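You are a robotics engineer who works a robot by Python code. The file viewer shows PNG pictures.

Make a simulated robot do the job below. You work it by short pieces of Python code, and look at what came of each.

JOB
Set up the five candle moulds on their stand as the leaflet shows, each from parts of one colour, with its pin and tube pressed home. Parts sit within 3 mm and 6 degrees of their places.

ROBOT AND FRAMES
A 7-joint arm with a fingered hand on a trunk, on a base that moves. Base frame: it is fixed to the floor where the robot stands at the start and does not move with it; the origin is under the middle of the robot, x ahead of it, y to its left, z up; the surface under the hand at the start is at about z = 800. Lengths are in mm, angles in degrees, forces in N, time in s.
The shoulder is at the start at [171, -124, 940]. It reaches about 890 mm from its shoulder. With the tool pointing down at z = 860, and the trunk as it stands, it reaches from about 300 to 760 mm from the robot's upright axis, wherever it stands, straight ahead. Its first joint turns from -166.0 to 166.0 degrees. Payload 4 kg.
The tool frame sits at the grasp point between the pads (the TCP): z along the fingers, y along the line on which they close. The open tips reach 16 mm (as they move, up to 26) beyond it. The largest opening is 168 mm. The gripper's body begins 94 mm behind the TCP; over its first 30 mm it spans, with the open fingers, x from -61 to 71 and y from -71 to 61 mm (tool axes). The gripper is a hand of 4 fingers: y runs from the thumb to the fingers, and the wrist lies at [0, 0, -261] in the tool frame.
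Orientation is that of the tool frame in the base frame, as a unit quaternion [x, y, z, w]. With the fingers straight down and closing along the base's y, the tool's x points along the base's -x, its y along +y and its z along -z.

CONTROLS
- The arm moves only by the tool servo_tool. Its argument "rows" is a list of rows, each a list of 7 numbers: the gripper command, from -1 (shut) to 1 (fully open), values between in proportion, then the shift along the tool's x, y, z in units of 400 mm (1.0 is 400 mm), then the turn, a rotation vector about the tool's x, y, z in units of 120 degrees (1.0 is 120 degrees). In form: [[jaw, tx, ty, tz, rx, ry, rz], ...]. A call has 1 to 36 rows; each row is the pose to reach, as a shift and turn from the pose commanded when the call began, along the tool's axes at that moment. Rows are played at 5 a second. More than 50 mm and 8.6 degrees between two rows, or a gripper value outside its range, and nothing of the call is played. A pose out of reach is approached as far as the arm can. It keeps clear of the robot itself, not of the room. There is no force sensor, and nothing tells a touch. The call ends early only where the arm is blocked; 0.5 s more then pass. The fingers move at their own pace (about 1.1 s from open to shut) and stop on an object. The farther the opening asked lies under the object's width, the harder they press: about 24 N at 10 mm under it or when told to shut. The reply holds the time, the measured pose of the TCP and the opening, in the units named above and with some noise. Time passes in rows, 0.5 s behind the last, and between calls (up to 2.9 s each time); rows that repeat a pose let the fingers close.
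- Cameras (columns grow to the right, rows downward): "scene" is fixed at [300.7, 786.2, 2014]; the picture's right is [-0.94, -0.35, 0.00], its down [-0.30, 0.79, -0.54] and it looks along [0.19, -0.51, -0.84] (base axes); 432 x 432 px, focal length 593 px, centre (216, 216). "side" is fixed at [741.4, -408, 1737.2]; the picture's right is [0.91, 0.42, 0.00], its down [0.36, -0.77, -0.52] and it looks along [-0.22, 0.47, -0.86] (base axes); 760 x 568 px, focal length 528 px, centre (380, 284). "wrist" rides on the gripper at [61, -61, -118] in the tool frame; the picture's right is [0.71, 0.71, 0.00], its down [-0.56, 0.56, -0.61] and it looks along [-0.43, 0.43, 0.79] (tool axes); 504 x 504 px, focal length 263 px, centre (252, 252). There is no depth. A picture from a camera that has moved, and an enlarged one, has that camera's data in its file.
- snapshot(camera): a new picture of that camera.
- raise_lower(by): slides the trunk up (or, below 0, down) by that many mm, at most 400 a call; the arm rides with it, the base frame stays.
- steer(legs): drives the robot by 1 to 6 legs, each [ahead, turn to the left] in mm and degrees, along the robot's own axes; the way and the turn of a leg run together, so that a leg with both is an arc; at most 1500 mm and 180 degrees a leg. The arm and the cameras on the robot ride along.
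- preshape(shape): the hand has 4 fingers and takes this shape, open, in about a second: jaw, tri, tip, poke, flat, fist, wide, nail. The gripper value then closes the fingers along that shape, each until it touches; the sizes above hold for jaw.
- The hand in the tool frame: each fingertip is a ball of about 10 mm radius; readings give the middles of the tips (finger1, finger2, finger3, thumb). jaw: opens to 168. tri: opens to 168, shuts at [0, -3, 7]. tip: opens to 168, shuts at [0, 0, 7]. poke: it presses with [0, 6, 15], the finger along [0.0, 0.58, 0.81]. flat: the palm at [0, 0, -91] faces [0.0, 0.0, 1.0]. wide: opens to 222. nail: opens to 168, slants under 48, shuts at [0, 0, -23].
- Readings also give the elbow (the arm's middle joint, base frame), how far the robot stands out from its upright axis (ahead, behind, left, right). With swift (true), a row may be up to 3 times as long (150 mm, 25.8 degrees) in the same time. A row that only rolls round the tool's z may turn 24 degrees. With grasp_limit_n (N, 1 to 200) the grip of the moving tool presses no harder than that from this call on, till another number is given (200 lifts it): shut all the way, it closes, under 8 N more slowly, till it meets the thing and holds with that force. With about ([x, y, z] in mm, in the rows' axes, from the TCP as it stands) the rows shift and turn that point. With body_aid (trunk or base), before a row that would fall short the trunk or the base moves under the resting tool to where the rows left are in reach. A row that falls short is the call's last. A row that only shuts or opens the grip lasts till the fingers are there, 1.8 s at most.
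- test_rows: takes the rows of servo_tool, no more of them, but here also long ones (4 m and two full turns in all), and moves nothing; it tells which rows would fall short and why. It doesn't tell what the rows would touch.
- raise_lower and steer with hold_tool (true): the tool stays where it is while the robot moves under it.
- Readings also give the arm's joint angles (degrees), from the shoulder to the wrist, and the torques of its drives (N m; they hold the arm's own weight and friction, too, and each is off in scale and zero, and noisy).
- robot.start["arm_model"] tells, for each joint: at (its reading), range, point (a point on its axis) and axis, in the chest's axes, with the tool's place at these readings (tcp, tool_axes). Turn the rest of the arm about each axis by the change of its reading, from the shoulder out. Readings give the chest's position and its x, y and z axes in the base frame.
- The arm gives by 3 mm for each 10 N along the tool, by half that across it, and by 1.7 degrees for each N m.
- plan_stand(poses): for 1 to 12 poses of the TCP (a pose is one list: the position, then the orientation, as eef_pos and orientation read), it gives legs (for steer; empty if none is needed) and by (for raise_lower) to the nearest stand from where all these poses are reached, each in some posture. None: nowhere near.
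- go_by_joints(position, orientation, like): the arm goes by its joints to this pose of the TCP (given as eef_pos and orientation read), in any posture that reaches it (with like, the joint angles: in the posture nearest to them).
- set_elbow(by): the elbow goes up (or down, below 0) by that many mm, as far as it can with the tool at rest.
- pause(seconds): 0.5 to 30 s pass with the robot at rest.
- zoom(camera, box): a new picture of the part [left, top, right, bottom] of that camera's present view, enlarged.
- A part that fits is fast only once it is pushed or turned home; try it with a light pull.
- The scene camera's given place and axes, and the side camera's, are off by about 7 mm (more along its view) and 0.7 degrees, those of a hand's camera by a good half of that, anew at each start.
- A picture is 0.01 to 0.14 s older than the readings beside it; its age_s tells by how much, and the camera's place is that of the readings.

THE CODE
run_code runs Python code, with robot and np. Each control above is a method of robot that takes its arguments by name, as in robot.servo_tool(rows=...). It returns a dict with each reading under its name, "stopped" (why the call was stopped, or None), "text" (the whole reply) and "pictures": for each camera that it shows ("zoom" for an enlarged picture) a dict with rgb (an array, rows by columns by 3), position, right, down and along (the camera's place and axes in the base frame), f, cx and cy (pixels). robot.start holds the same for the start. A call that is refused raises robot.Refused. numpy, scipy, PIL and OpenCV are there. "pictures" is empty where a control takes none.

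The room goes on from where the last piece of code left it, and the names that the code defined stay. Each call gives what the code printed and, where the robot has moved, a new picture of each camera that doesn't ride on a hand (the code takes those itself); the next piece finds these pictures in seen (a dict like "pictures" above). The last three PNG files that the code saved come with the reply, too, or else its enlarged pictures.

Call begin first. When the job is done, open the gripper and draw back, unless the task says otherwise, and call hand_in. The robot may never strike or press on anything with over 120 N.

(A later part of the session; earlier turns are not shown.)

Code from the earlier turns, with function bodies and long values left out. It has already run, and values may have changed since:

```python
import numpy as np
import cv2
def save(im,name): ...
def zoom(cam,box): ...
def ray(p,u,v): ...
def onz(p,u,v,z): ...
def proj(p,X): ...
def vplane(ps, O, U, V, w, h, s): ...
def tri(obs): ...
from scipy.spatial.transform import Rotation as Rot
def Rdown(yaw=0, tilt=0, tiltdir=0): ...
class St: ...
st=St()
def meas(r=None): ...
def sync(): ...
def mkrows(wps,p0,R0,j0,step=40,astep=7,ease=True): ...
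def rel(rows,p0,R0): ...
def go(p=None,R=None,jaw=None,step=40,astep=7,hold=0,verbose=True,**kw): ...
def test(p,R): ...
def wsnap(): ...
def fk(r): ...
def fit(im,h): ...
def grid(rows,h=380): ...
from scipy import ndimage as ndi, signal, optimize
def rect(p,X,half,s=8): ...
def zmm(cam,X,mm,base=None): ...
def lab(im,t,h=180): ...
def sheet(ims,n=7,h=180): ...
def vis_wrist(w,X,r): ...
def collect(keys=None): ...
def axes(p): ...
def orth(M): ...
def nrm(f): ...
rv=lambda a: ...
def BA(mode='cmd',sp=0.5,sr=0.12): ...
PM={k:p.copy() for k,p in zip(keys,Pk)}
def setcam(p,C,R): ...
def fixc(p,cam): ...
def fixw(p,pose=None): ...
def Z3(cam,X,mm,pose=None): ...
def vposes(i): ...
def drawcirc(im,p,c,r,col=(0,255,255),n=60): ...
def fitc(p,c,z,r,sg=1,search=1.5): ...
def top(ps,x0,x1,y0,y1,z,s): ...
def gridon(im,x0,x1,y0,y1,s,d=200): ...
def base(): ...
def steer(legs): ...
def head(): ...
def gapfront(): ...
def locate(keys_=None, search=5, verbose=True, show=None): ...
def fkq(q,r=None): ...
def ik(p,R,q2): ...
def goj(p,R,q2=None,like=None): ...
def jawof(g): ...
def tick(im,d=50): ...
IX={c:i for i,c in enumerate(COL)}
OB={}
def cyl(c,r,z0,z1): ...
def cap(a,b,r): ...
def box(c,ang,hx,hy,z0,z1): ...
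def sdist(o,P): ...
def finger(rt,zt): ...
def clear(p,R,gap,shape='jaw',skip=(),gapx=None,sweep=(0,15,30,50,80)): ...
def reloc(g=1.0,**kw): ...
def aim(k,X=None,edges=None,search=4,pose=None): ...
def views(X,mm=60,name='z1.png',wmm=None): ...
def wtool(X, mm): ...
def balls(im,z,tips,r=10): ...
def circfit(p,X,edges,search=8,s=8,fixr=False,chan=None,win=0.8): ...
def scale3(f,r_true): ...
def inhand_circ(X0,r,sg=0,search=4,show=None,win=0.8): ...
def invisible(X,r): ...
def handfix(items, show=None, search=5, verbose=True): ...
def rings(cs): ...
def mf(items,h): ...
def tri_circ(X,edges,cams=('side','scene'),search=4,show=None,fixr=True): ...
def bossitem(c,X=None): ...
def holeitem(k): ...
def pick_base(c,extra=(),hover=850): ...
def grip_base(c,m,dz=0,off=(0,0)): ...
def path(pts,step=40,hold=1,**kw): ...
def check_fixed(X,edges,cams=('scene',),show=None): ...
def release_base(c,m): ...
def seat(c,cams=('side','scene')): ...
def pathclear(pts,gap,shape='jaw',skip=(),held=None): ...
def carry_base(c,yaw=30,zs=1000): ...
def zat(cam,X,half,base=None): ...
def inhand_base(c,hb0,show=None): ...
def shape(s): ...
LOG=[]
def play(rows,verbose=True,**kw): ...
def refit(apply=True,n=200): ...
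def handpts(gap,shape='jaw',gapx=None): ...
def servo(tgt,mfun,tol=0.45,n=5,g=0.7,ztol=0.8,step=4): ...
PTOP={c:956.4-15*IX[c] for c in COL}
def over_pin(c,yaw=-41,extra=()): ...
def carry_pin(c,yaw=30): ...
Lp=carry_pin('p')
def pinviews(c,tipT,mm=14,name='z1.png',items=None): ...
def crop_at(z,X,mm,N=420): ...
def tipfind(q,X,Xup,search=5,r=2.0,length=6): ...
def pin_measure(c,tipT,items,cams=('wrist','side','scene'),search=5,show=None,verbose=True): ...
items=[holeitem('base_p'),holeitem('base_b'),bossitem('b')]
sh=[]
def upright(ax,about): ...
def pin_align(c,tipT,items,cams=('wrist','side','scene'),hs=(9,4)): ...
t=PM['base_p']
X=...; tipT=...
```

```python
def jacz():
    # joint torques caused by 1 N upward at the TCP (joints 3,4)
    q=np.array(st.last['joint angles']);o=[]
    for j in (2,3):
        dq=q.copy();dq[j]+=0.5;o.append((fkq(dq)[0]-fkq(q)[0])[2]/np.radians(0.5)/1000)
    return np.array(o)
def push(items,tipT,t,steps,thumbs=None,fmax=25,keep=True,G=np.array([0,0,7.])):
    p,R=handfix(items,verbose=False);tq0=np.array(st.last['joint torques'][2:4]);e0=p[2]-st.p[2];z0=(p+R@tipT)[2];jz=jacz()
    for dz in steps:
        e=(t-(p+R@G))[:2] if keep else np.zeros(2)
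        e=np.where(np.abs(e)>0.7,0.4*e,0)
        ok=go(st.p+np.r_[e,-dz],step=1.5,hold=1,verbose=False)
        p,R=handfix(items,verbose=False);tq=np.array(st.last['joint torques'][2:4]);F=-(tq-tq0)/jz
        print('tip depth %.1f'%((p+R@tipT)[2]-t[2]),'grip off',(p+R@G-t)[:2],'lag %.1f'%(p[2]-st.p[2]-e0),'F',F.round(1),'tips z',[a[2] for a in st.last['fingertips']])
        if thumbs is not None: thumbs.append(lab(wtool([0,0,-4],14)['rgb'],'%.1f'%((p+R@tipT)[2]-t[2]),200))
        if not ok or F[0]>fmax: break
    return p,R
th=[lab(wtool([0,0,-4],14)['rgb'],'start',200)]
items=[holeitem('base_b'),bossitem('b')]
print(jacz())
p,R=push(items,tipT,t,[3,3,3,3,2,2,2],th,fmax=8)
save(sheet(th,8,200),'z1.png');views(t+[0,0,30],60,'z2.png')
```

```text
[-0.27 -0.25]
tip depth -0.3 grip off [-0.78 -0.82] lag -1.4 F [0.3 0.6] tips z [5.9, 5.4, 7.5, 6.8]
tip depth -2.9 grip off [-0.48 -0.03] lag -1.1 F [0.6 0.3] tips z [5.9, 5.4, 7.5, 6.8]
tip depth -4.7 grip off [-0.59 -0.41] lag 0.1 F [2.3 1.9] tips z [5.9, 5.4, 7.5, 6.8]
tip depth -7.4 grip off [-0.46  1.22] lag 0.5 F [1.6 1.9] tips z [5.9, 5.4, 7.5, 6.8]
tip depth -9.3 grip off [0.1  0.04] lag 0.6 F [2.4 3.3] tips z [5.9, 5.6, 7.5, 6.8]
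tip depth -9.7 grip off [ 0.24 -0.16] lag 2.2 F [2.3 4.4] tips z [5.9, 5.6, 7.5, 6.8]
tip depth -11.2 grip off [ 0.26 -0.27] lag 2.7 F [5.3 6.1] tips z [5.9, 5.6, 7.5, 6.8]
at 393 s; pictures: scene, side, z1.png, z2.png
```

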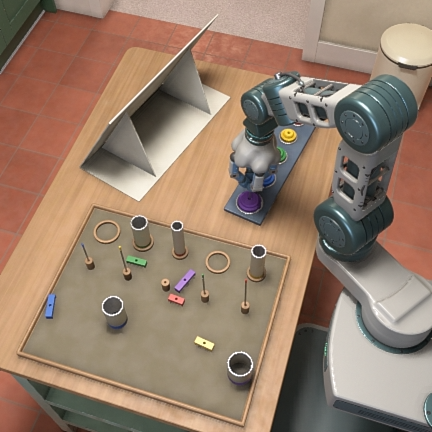

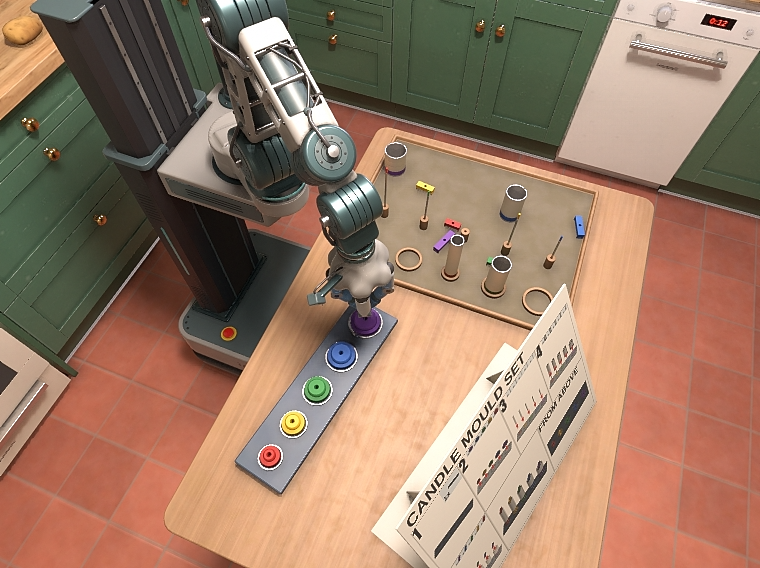

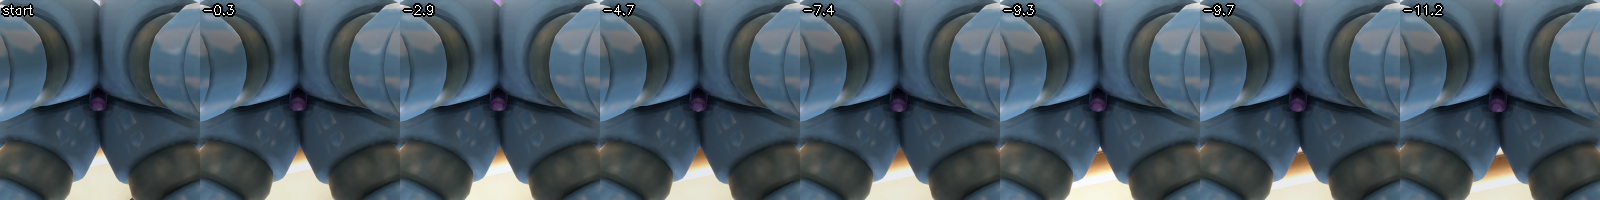

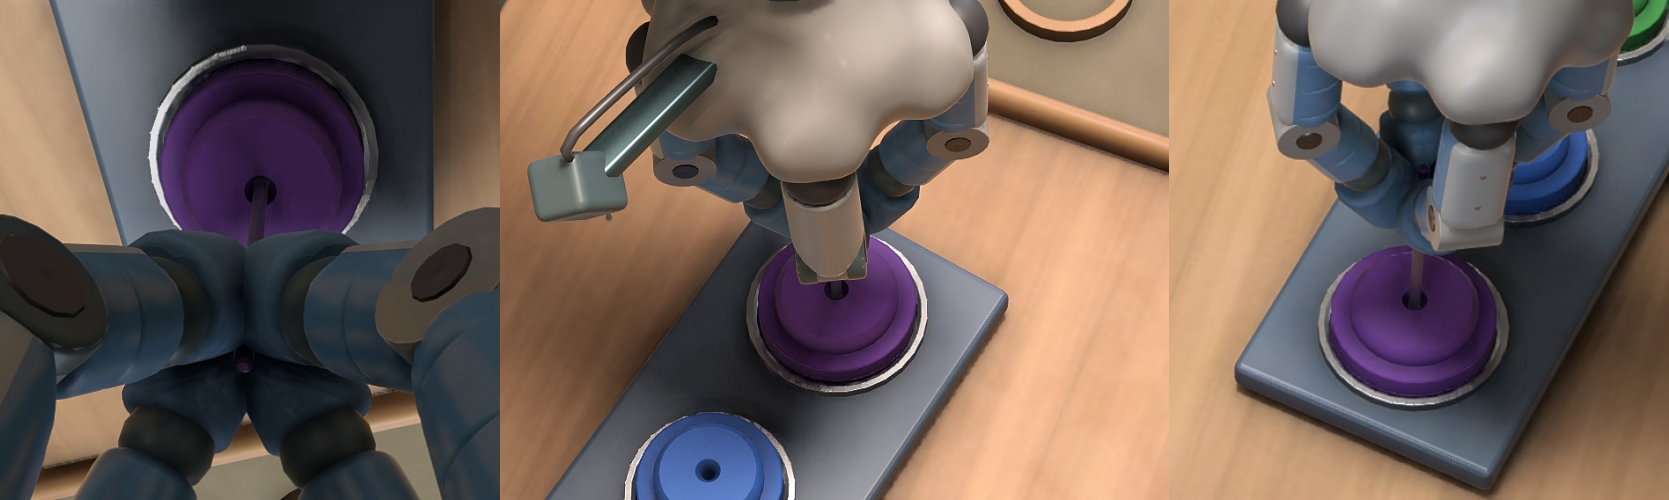

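```python
th=[]
p,R=push(items,tipT,t,[2,2,2,2,2,2,2],th,fmax=15)
save(sheet(th,8,200),'z1.png');views(t+[0,0,30],60,'z2.png')
```

```text
tip depth -13.3 grip off [0.19 0.19] lag -0.1 F [-1.3 -0.7] tips z [5.9, 6.3, 7.5, 6.8]
tip depth -15.3 grip off [-0.01 -0.8 ] lag -0.1 F [-0.8 -0.2] tips z [5.9, 6.3, 7.5, 6.8]
tip depth -15.9 grip off [ 0.19 -0.15] lag 1.3 F [3.5 4.6] tips z [5.9, 5.9, 7.5, 6.8]
tip depth -16.3 grip off [ 1.29 -1.03] lag 2.9 F [8.9 8.4] tips z [5.9, 5.9, 7.5, 6.8]
tip depth -16.9 grip off [0.89 0.05] lag 4.3 F [12.  11.4] tips z [5.9, 7.1, 7.5, 5.8]
tip depth -17.1 grip off [ 0.09 -0.4 ] lag 6.2 F [15.9 16.1] tips z [5.9, 7.1, 7.5, 5.8]
at 402 s; pictures: scene, side, z1.png, z2.png
```

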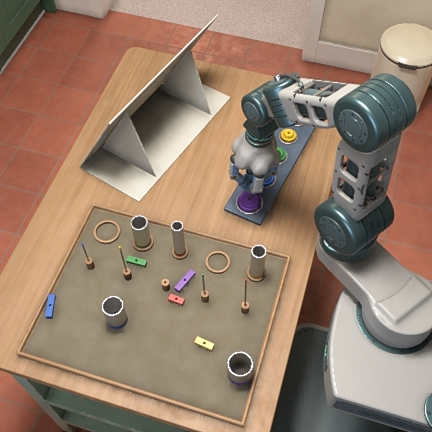

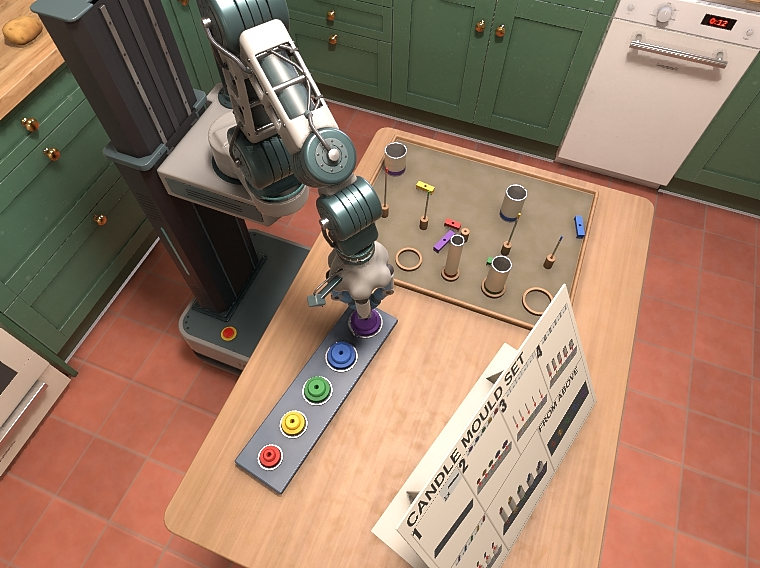

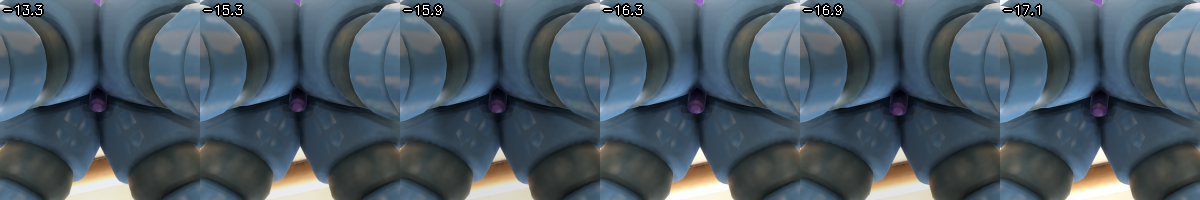

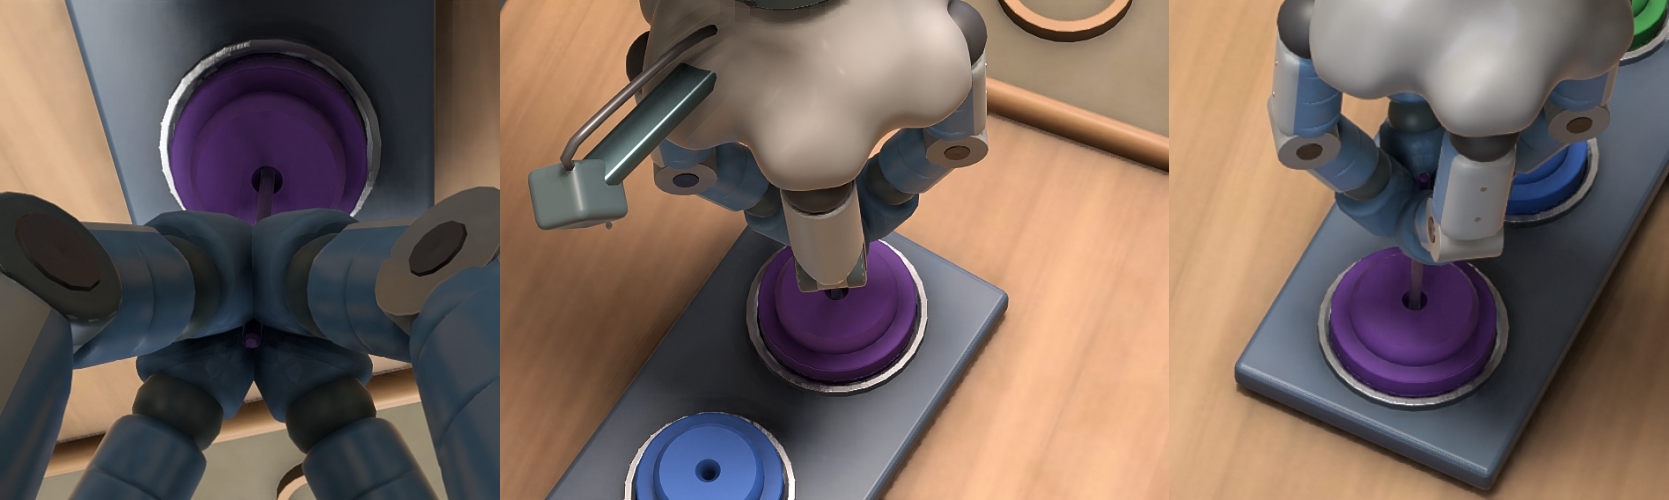

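```python
go(jaw=-1,hold=2,grasp_limit_n=30,verbose=False)
th=[]
p,R=push(items,tipT,t,[2,2,2],th,fmax=13)
go(st.p+[0,0,12],step=2,hold=1);p,R=handfix(items);print('tip depth',(p+R@tipT)[2]-t[2],st.last['joint torques'])
th.append(lab(wtool([0,0,-4],14)['rgb'],'eased',200))
save(sheet(th,8,200),'z1.png')
```

```text
tip depth -17.6 grip off [ 0.18 -0.  ] lag 1.5 F [7.3 6.8] tips z [5.9, 7.1, 7.5, 5.8]
tip depth -18.3 grip off [ 0.07 -0.73] lag 2.9 F [8.2 6.9] tips z [5.9, 7.1, 7.5, 5.8]
tip depth -18.5 grip off [ 0.56 -0.54] lag 4.6 F [10.4 10.9] tips z [5.6, 7.1, 7.5, 5.8]
at [517.1   1.9 904.3] err [ 1.34 -2.24  4.7 ] rot [-0.06 -0.28  0.04] gap 0.0 q [36.2, -2.0, -2.3, 135.1, -3.4, 45.2, -148.0]
handfix ['base_b', 'boss_b'] true-cmd [ 1.5  -1.44  4.15] true-meas [ 0.16  0.81 -0.55  0.02 -0.    0.  ] res [ 0.1  0.1  0.6 -0.1 -0.   0.2]
tip depth -15.991328937207527 [0.68, 0.19, -4.77, -3.73, 0.03, -0.02, -0.02]
at 408 s; pictures: scene, side, z1.png
```

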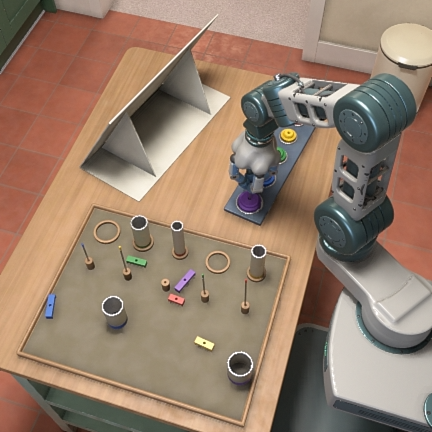

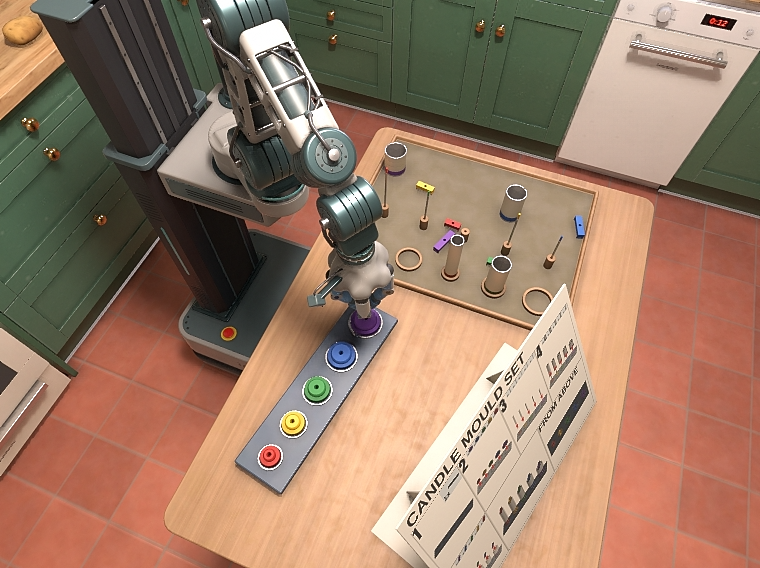

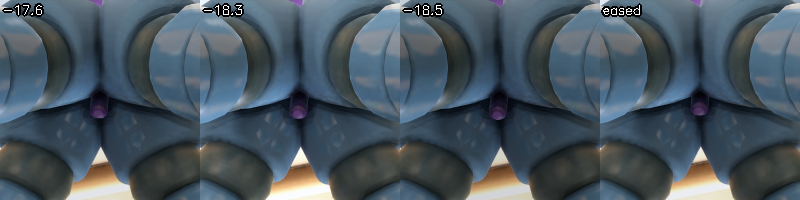

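```python
def release_pin(c):
    go(jaw=jawof(8),hold=2,verbose=False);go(jaw=jawof(24),hold=2,verbose=False)
    go(st.p+[0,0,35],step=10,verbose=False)
    top_=np.r_[PM['base_'+c][:2],PTOP[c]+12]
    OB['sp_'+c]=[cap(PM['base_'+c],top_,2.2)]
    go(np.r_[st.p[:2],max(st.p[2],1020)],Rdown(25),hold=1)
def pin_top(c,cams=('side','scene'),show=None,X=None):
    X=np.r_[PM['base_'+c][:2],PTOP[c]+10] if X is None else X;ob=[];sc_=[]
    for cam in cams:
        q=crop_at(Z3(cam,X,14),X,14);b,sc,im=tipfind(q,X,X-[0,0,30],4);ob.append((q,*b));sc_.append(round(sc,2))
        if show is not None: show.append(lab(im,'%s %s %.2f'%(c,cam,sc),300))
    Xn,e=tri(ob);print('pin top',c,Xn,'over base',Xn-PM['base_'+c],'rise vs tray %.1f'%(Xn[2]+2-PTOP[c]),e,sc_);return Xn
go(st.p+[0,0,1.5],hold=1)
release_pin('p')
c='b';m=over_pin('b',extra=['br_g'])
sh=[];pin_top('p',show=sh);seat('p');save(sheet(sh,4,300),'z2.png')
for c_ in 'ry': pin_top(c_,X=PM['pin_'+c_]-[0,0,1])
servo(np.r_[PM['hold_b'][:2],PTOP['b']-4],m,step=8,tol=0.7,n=4,g=0.55)
views(PM['pin_b']-[0,0,25],55,'z1.png')
```

```text
at [517.2   2.1 904.5] err [ 1.44 -2.04  3.4 ] rot [-0.06 -0.28  0.04] gap 0.0 q [36.1, -2.1, -2.3, 135.1, -3.4, 45.4, -147.9]
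at [ 516.9    3.9 1019.5] err [ 1.14 -0.24 -0.5 ] rot [ 0.02 -0.11 -0.04] gap 23.7 q [34.4, -2.4, -11.3, 118.8, -0.4, 72.6, -142.7]
(54.3, 'pin_y', 'f1', array([ 738.,  264., 1012.]))
at [799.  293.4 936.4] err [-2.11 -0.25  0.  ] rot [0.04 0.11 0.25] gap 23.7 q [-5.5, 3.3, 46.2, 56.1, -0.5, 77.8, -42.8]
handfix ['hold_b', 'br_g'] true-cmd [-1.56  1.63  0.24] true-meas [ 0.55  1.88  0.24  0.02 -0.01  0.01] res [ 0.1  0.1 -0.  -0.  -0.   3.4]
pin top p [516.44   1.72 911.07] over base [-1.42 -1.6  74.98] rise vs tray 16.7 [2.0, 2.0] [np.float64(0.84), np.float64(0.21)]
seat p [517.41   4.09 834.45] off [-0.52  0.85] [0.0, 0.0] [np.float64(0.88), 0.0]
pin top r [437.04 268.79 954.74] over base [-48.36 563.51 118.97] rise vs tray 0.3 [0.0, 0.0] [np.float64(0.79), np.float64(0.86)]
pin top y [711.33 284.53 940.12] over base [219.16 513.92 104.3 ] rise vs tray 0.7 [0.0, 0.0] [np.float64(0.76), np.float64(0.77)]
servo left [-0.36 -0.13  0.74] after 3 gap 23.7 tq [-16.33, -6.31]
at 422 s; pictures: scene, side, z3.png, z2.png, z1.png
```

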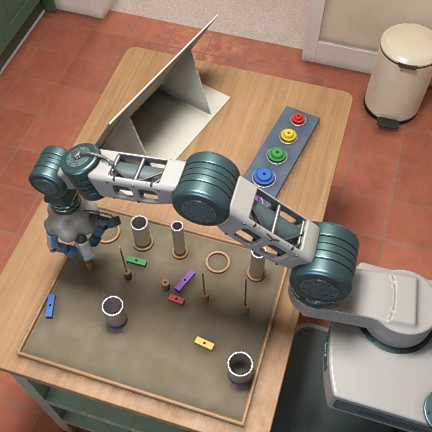

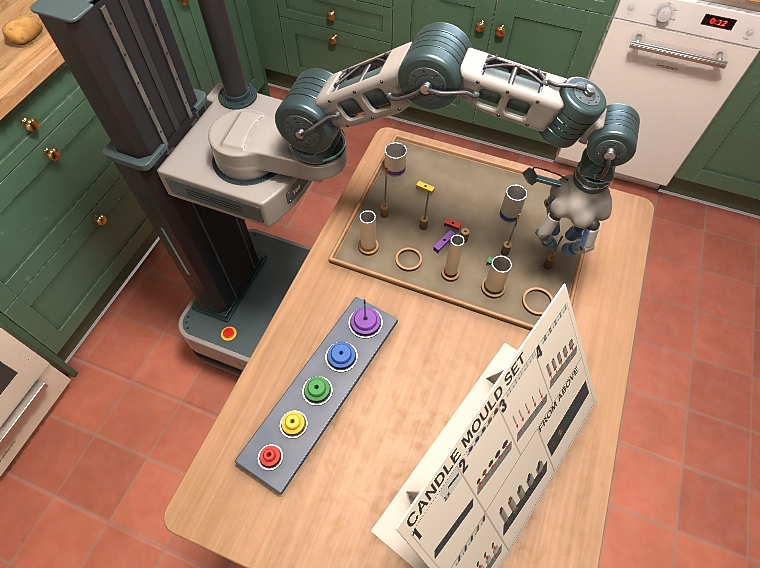

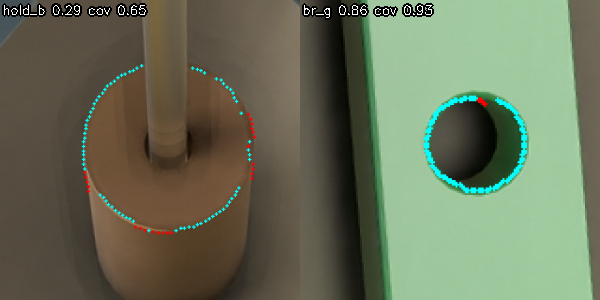

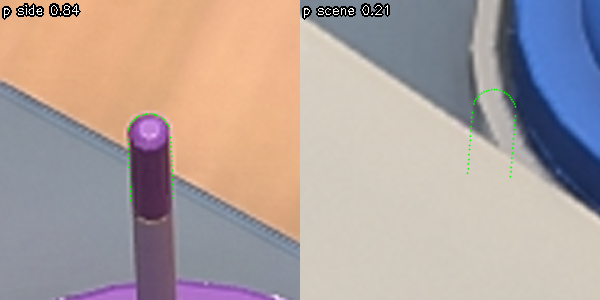

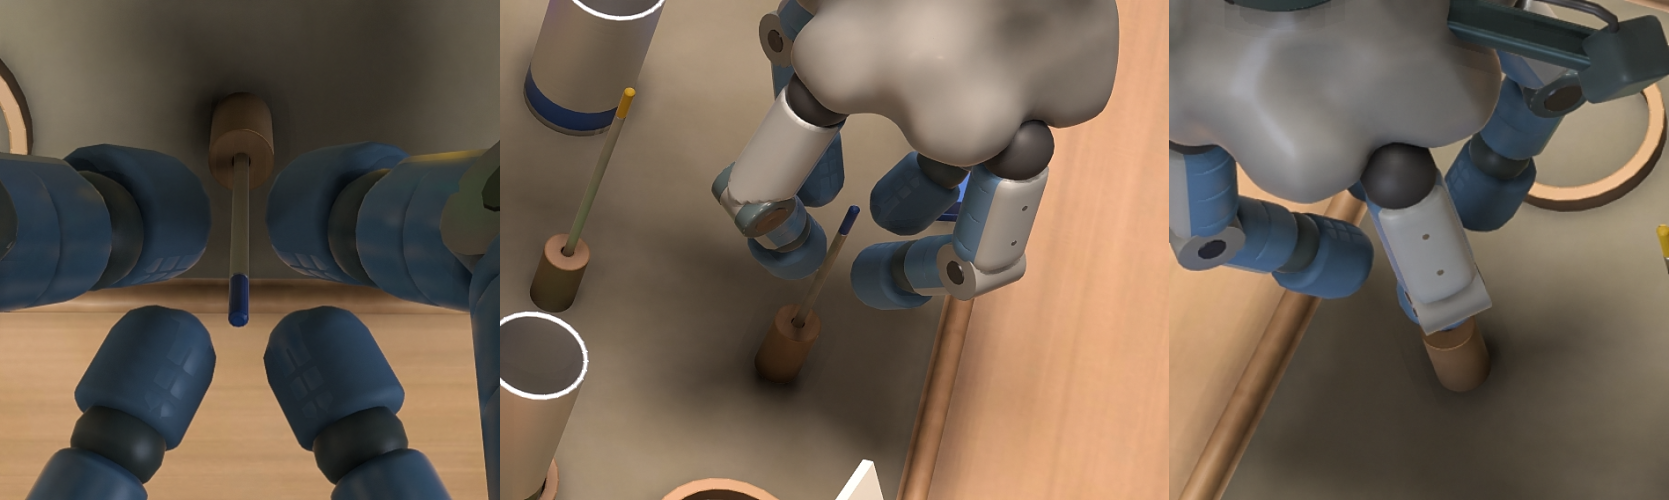

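```python
def take_pin(c):
    go(jaw=jawof(10),hold=2,grasp_limit_n=20,verbose=False)
    go(jaw=-1,hold=5,verbose=False);print(st.last['fingertips'])
    a=wtool([0,0,25],45)['rgb']
    go(st.p+[0,0,38],step=4,hold=1,verbose=False)
    b=wtool([0,0,25],45)['rgb'];save(grid([[a,b,Z3('side',PM['hold_'+c]+[0,0,30],70)['rgb']]],400),'z3.png')
    del OB['pin_'+c]
take_pin('b')
Lp=carry_pin('b')
items=[holeitem('base_b'),holeitem('base_g'),bossitem('g')]
sh=[];X,tipT,ax=pin_measure('b',np.array([0,0,Lp-2.]),items,show=sh,search=7);handfix(items,sh)
save(sheet(sh,3,300),'z1.png');views(PM['base_b']+[0,0,40],80,'z2.png')
```

```text
[[9.9, -0.3, 4.7], [0.4, 9.2, 5.7], [-6.8, -1.0, 3.7], [0.3, -8.1, 5.9]]
(46.8, 'tube_r', 'held', array([ 636.,  187., 1076.]))
at [ 797.5  296.2 1005.4] err [288.65 376.26  53.4 ] rot [ -0.03   0.12 -70.75] gap 3.4 q [-5.9, 3.0, 46.1, 42.9, 2.6, 91.0, -45.1]
tip [797.48 296.94 907.25] off [288.63 376.99  71.27] in tool [ 0.31  0.62 98.15] scores [np.float64(0.42), np.float64(0.78), np.float64(0.84)] res [1.1, 0.5, 0.8] lean deg [ 0.   -0.46]
handfix [] true-cmd [288.65 376.26  53.4 ] true-meas [0. 0. 0. 0. 0. 0.] res []
at 432 s; pictures: scene, side, z3.png, z1.png, z2.png
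```

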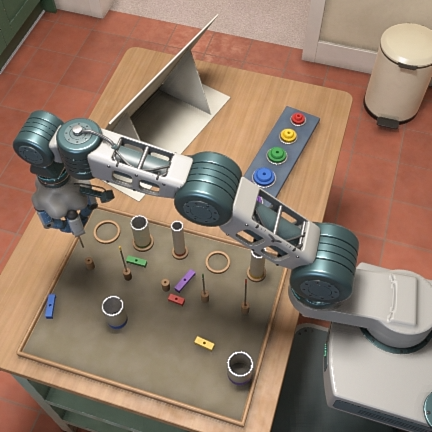

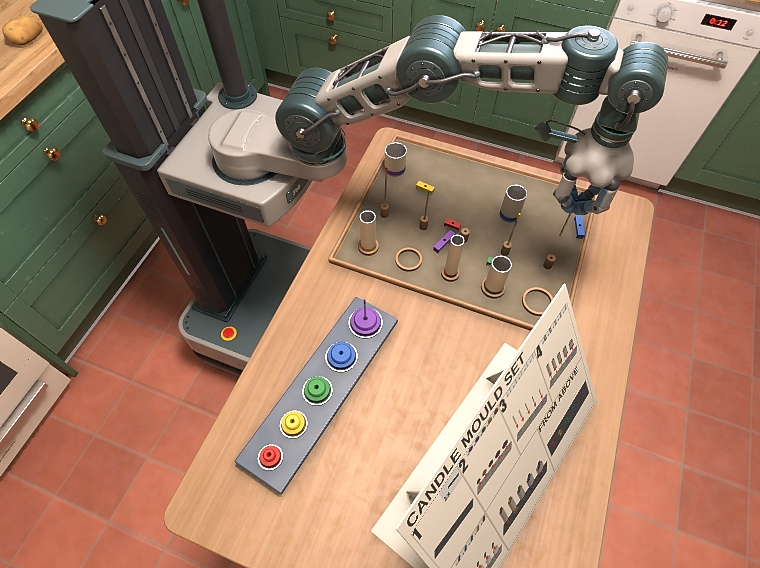

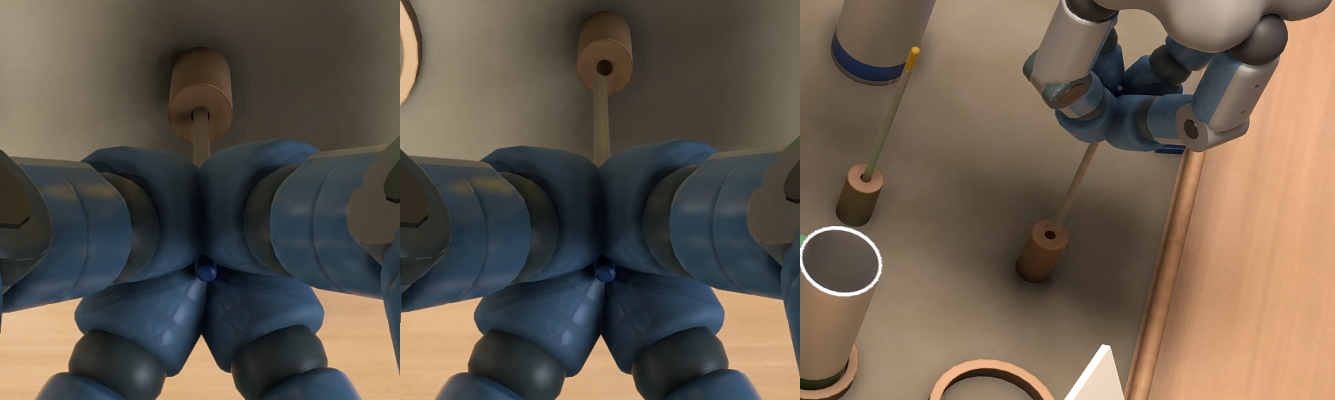

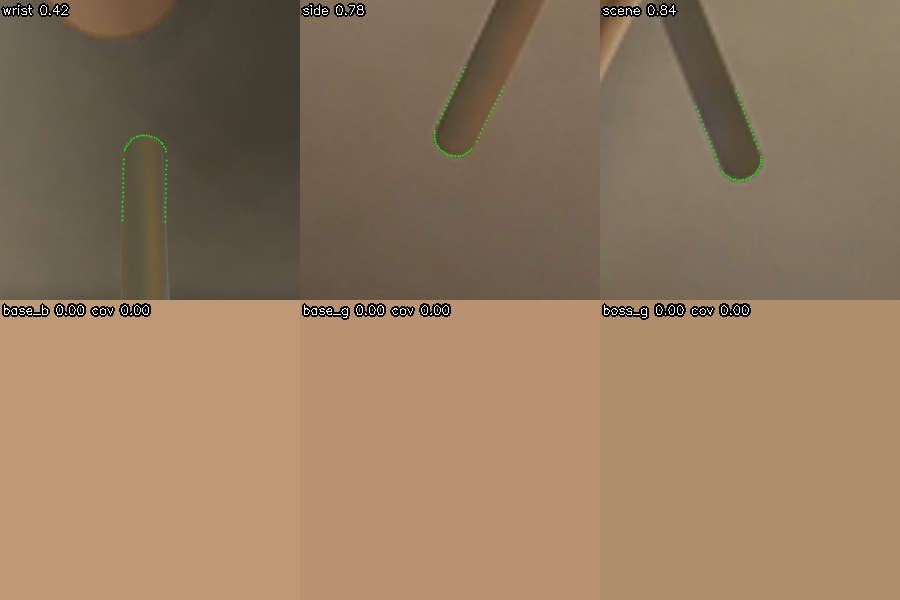

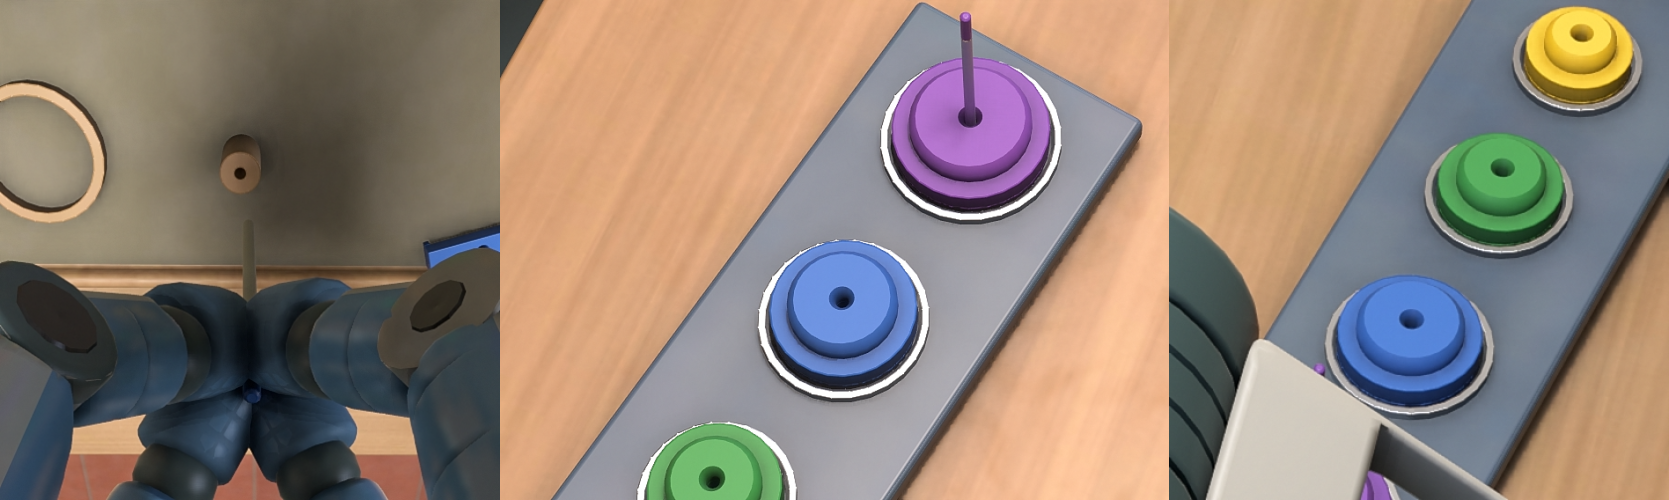

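```python
print(st.last['text'])
def play(rows,verbose=True,**kw):
    while rows:
        ch,rows=rows[:36],rows[36:]
        r=robot.servo_tool(rows=rel(ch,st.p,st.R),**kw);st.last=r
        st.p,st.R,st.jaw=ch[-1];pm,Rm=meas()
        ang=np.degrees(np.linalg.norm(Rot.from_matrix(Rm@st.R.T).as_rotvec()))
        if r['stopped'] or 'short' in r['text'] or np.linalg.norm(pm-st.p)>16 or ang>3:
            print('NOT REACHED',r['stopped'],pm-st.p,ang);print(r['text']);sync();LOG.clear()
            raise RuntimeError('move fell short')
    if np.linalg.norm(pm-st.p)<4: LOG.append((st.p.copy(),st.R.copy(),pm,Rm))
    if verbose: print('at',pm,'err',pm-st.p,'rot',np.degrees(Rot.from_matrix(Rm@st.R.T).as_rotvec()),'gap',r['finger_gap'],'q',r['joint angles'])
    return True
def testpath(pts):
    wps=[(np.array(p,float),R,st.jaw) for p,R,*rest in pts]
    rows=mkrows(wps,st.p,st.R,st.jaw,45,10,ease=False)
    if len(rows)>36: rows=mkrows(wps,st.p,st.R,st.jaw,80,20,ease=False)
    return robot.test_rows(rows=rel(rows,st.p,st.R))['text'].split('\nfingertips')[0]
sync();LOG.clear()
print(testpath([([740,340,1010],st.R),([700,340,1080],st.R),([545,130,1080],Rdown(0))]))
```

```text
time: 431.9
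eef_pos: [797.5, 296.2, 1005.4]
orientation: [0.348, 0.937, 0.0, -0.001]
finger_gap: 3.4
shape: jaw
fingertips: [[9.9, -0.3, 4.7], [0.3, 7.8, 6.0], [-6.8, -1.0, 3.7], [0.3, -8.1, 5.9]]
joint angles: [-5.9, 3.0, 46.1, 42.9, 2.6, 91.0, -45.1]
joint torques: [0.56, -0.1, -16.74, -6.22, -0.06, -0.02, 0.0]
elbow: [512.5, 265.1, 1224.5]
joints allow a turn about the tool's z of: [220.0, -130.0]
trunk travel left (down, up): [-553.0, 37.0]
robot x, y, heading: [77.2, 210.1, 4.0]
stands out: [784.0, 255.0, 267.0, 267.0]
chest position: [77.7, 211.2, 1068.9]
chest axes: [[0.9979, 0.0653, -0.0001], [-0.0653, 0.9979, -0.0001], [0.0001, 0.0001, 1.0]]
every row is in reach
at 432 s; pictures: scene, side
```

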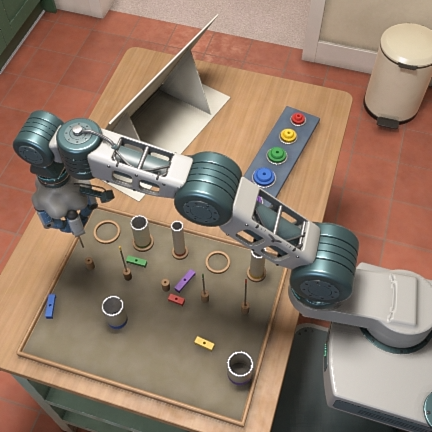

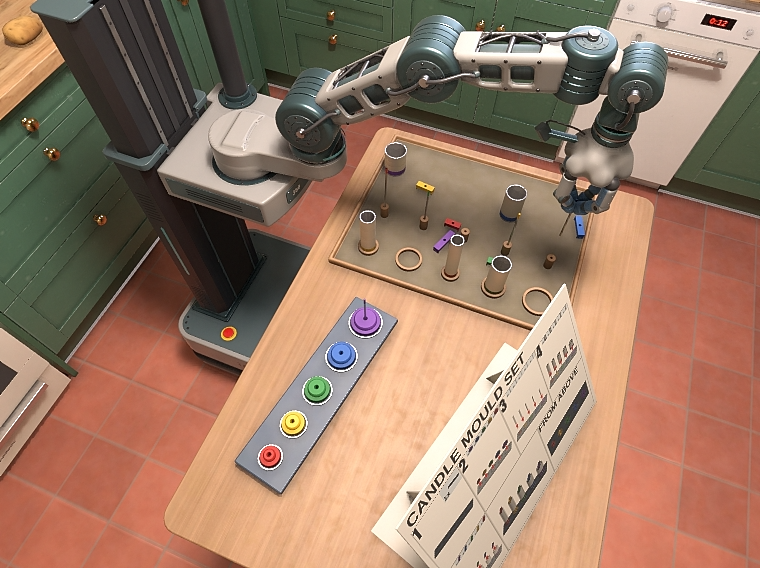

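```python
def trunk(z=1095):
    by=z-st.last['chest position'][2]
    if abs(by)>6:
        r=robot.raise_lower(by=float(by));st.last=r;sync();LOG.clear();print('trunk',r['stopped'],r['chest position'],r['eef_pos'])
trunk()
def run(pts,gap,shape='jaw',skip=(),held=None,minc=6,**kw):
    pc=pathclear(pts,gap,shape,skip=skip,held=held);tp=testpath(pts);print(pc,tp)
    assert pc[0]>minc and tp.startswith('every')
    return path(pts,**kw)
def carry_pin(c,yaw=30,pre=None):
    Lp=146-15*IX[c];t=PM['base_'+c];zs=975+Lp
    pts=(pre or [([st.p[0],st.p[1],zs],st.R,25)])+[([545,130,zs],Rdown(0),30),(np.r_[t[:2]+[40,0],zs-10],Rdown(yaw),30),(np.r_[t[:2]+[10,0],836+Lp+40],Rdown(yaw),25),(np.r_[t[:2],836+Lp+15],Rdown(yaw),15)]
    held=(np.stack([np.zeros(12),np.zeros(12),np.linspace(10,Lp,12)],1),2)
    run(pts,2,skip=['hold_'+c,'sb_'+c,'ring_'+c],held=held,minc=8)
    return Lp
Lp=carry_pin('b',pre=[([760,330,1040],st.R,25),([720,330,1076],st.R,25)])
items=[holeitem('base_b'),holeitem('base_g'),bossitem('g')]
sh=[];X,tipT,ax=pin_measure('b',np.array([0,0,Lp-2.]),items,show=sh,search=7);handfix(items,sh)
save(sheet(sh,3,300),'z1.png');views(PM['base_b']+[0,0,40],80,'z2.png')
```

```text
trunk None [78.2, 211.2, 1094.4] [798.5, 296.7, 1031.5]
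(37.6, 'pin_y', 'held', array([ 694.,  300., 1076.])) every row is in reach
at [508.3 -79.  950.7] err [-0.55  1.06 -1.3 ] rot [ 0.06 -0.22 -0.2 ] gap 3.9 q [52.9, -16.4, 4.9, 121.6, -0.2, 53.3, -152.4]
tip [509.85 -77.3  853.04] off [ 1.    2.76 17.05] in tool [-1.23  1.25 97.53] scores [np.float64(0.88), np.float64(0.74), np.float64(0.68)] res [0.0, 0.1, 0.1] lean deg [-0.52 -1.12]
handfix ['base_b', 'base_g', 'boss_g'] true-cmd [ 0.16  0.98 -1.44] true-meas [ 0.71 -0.07 -0.14 -0.01 -0.02  0.05] res [ 0.2 -0.1  0.3 -0.1  0.1  0.5 -0.1  0.  -0.4]
at 442 s; pictures: scene, side, z1.png, z2.png
```

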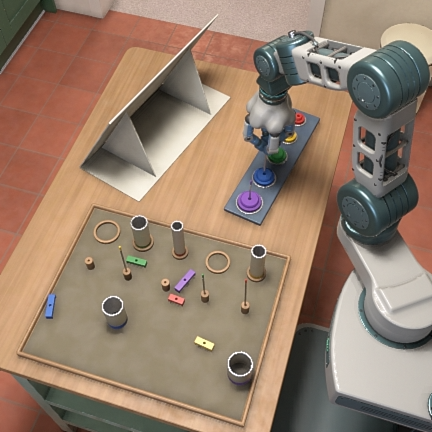

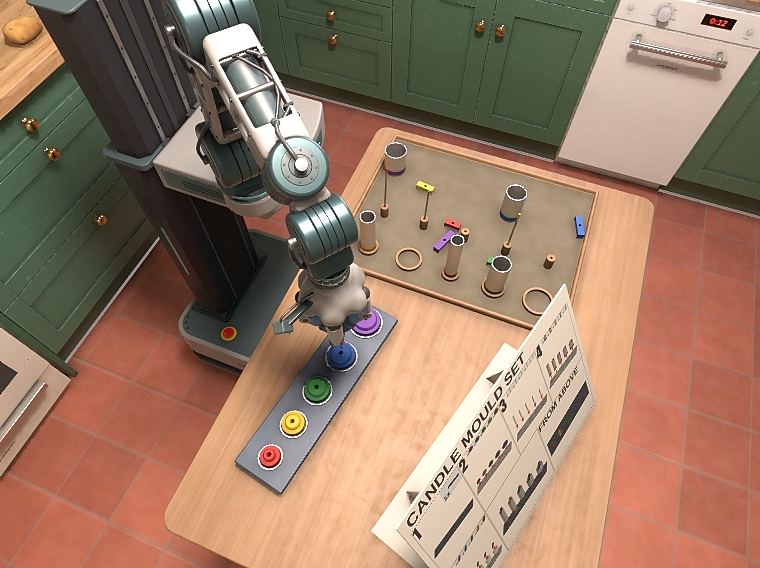

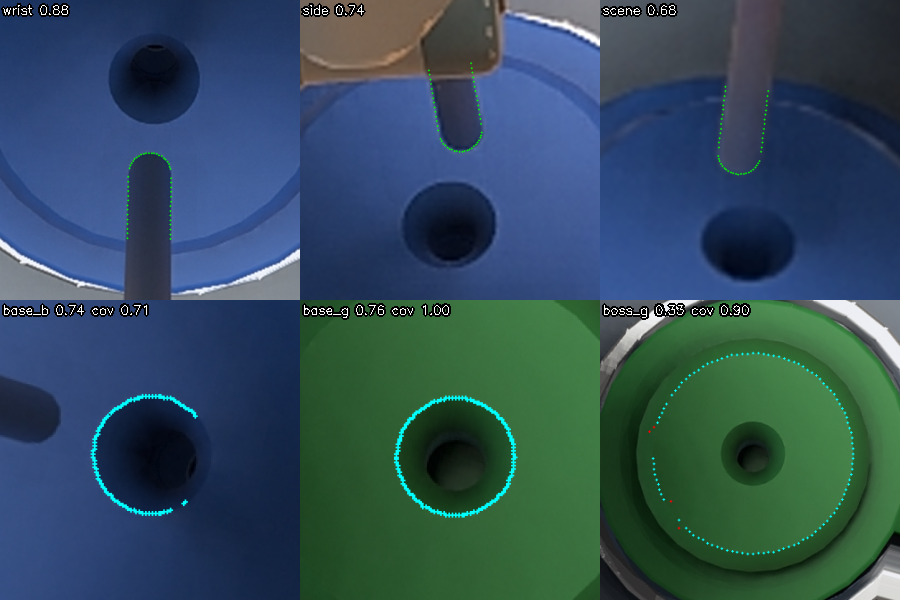

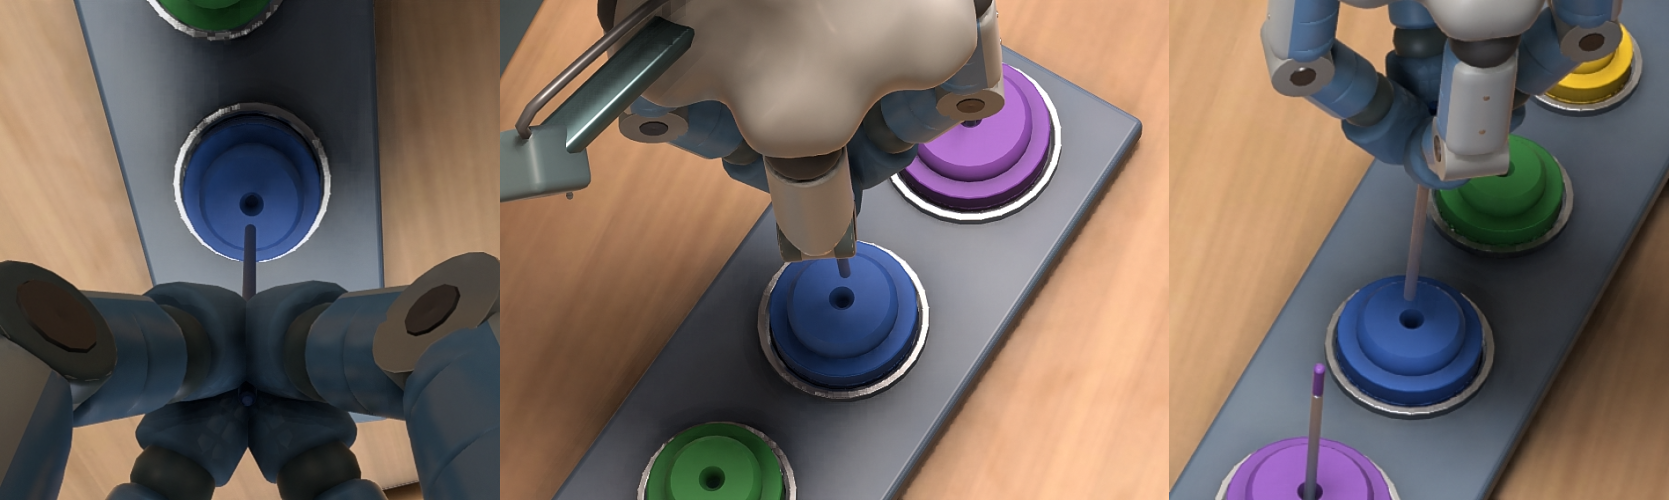

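```python
def pin_align(c,tipT,items,cams=('wrist','side','scene')):
    t=PM['base_'+c]
    X,tipT,ax=pin_measure(c,tipT,items,cams,search=2.5)
    if np.degrees(np.hypot(*ax[:2]))>0.6: upright(ax,tipT)
    box_=[tipT]
    def mm_():
        X,T,ax=pin_measure(c,box_[0],items,cams,search=2.5,verbose=False);box_[0]=T;return X
    servo(t+[0,0,9],mm_,tol=1.0,step=5,n=3,g=0.5,ztol=1.5);servo(t+[0,0,4],mm_,tol=0.8,n=5,g=0.4,ztol=1.2)
    sh=[];X,tipT,ax=pin_measure(c,box_[0],items,cams,search=2.5,show=sh);save(sheet(sh,3,300),'z3.png')
    assert np.hypot(*(X-t)[:2])<1.6
    return X,tipT,ax
def insert_pin(c,tipT,items):
    t=PM['base_'+c];th=[lab(wtool([0,0,-4],14)['rgb'],'start',160)]
    go(jaw=-1,hold=1,grasp_limit_n=28,verbose=False)
    p,R=push(items,tipT,t,[3,3,3,3,3,3,3,2,2,2,2,2,2,2],th,fmax=20)
    d=(p+R@tipT)[2]-t[2]
    save(sheet(th,8,160),'z1.png');views(t+[0,0,40],70,'z2.png')
    return d
X,tipT,ax=pin_align('b',tipT,items)
d=insert_pin('b',tipT,[holeitem('base_g'),bossitem('g')])
```

```text
tip [509.89 -77.25 852.97] off [ 1.04  2.8  16.98] in tool [-1.28  1.26 97.57] scores [np.float64(0.88), np.float64(0.76), np.float64(0.69)] res [0.0, 0.1, 0.1] lean deg [-0.54 -1.15]
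servo left [ 0.47 -0.38 -0.64] after 2 gap 2.5 tq [-8.79, -5.36]
servo left [-0.31 -0.14  0.66] after 2 gap 3.0 tq [-8.58, -5.39]
tip [509.13 -79.96 839.32] off [0.28 0.1  3.34] in tool [-2.05  0.64 97.72] scores [np.float64(0.82), np.float64(0.73), np.float64(0.64)] res [0.0, 0.0, 0.0] lean deg [-0.55 -0.16]
tip depth 1.0 grip off [-0.65 -0.16] lag 0.4 F [-0.7  0.2] tips z [5.2, 4.9, 3.8, 4.6]
tip depth -2.4 grip off [-0.61 -0.25] lag 0.0 F [-0.2  0.3] tips z [5.2, 4.9, 3.8, 4.6]
tip depth -4.7 grip off [-1.    0.54] lag 0.7 F [ 0.2 -0.4] tips z [5.2, 5.8, 3.8, 6.5]
tip depth -8.6 grip off [-0.64  0.13] lag -0.2 F [-0.9  1.2] tips z [5.2, 5.8, 3.8, 6.5]
tip depth -11.7 grip off [-0.63 -0.01] lag -0.3 F [-1.1  1.4] tips z [5.2, 5.8, 3.8, 5.7]
tip depth -13.5 grip off [-0.27 -1.12] lag 0.9 F [-0.5  1.3] tips z [5.2, 5.8, 3.8, 6.3]
tip depth -15.1 grip off [ 0.2 -0.4] lag 2.3 F [6.1 6.1] tips z [5.2, 5.4, 3.8, 5.0]
tip depth -15.2 grip off [ 0.47 -0.39] lag 4.2 F [8.  7.9] tips z [5.2, 5.4, 4.0, 5.9]
tip depth -15.6 grip off [ 0.7  -0.14] lag 5.8 F [11.8 10.2] tips z [5.2, 5.4, 4.0, 5.9]
tip depth -15.9 grip off [-0.06 -0.25] lag 7.5 F [13.9 14.3] tips z [5.2, 5.4, 4.3, 5.9]
tip depth -17.3 grip off [ 0.17 -0.06] lag 8.1 F [17.9 19.6] tips z [4.6, 5.4, 3.0, 5.5]
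tip depth -17.8 grip off [ 0.15 -0.36] lag 9.6 F [21.3 21.8] tips z [4.6, 5.4, 3.0, 5.5]
at 468 s; pictures: scene, side, z3.png, z1.png, z2.png
```

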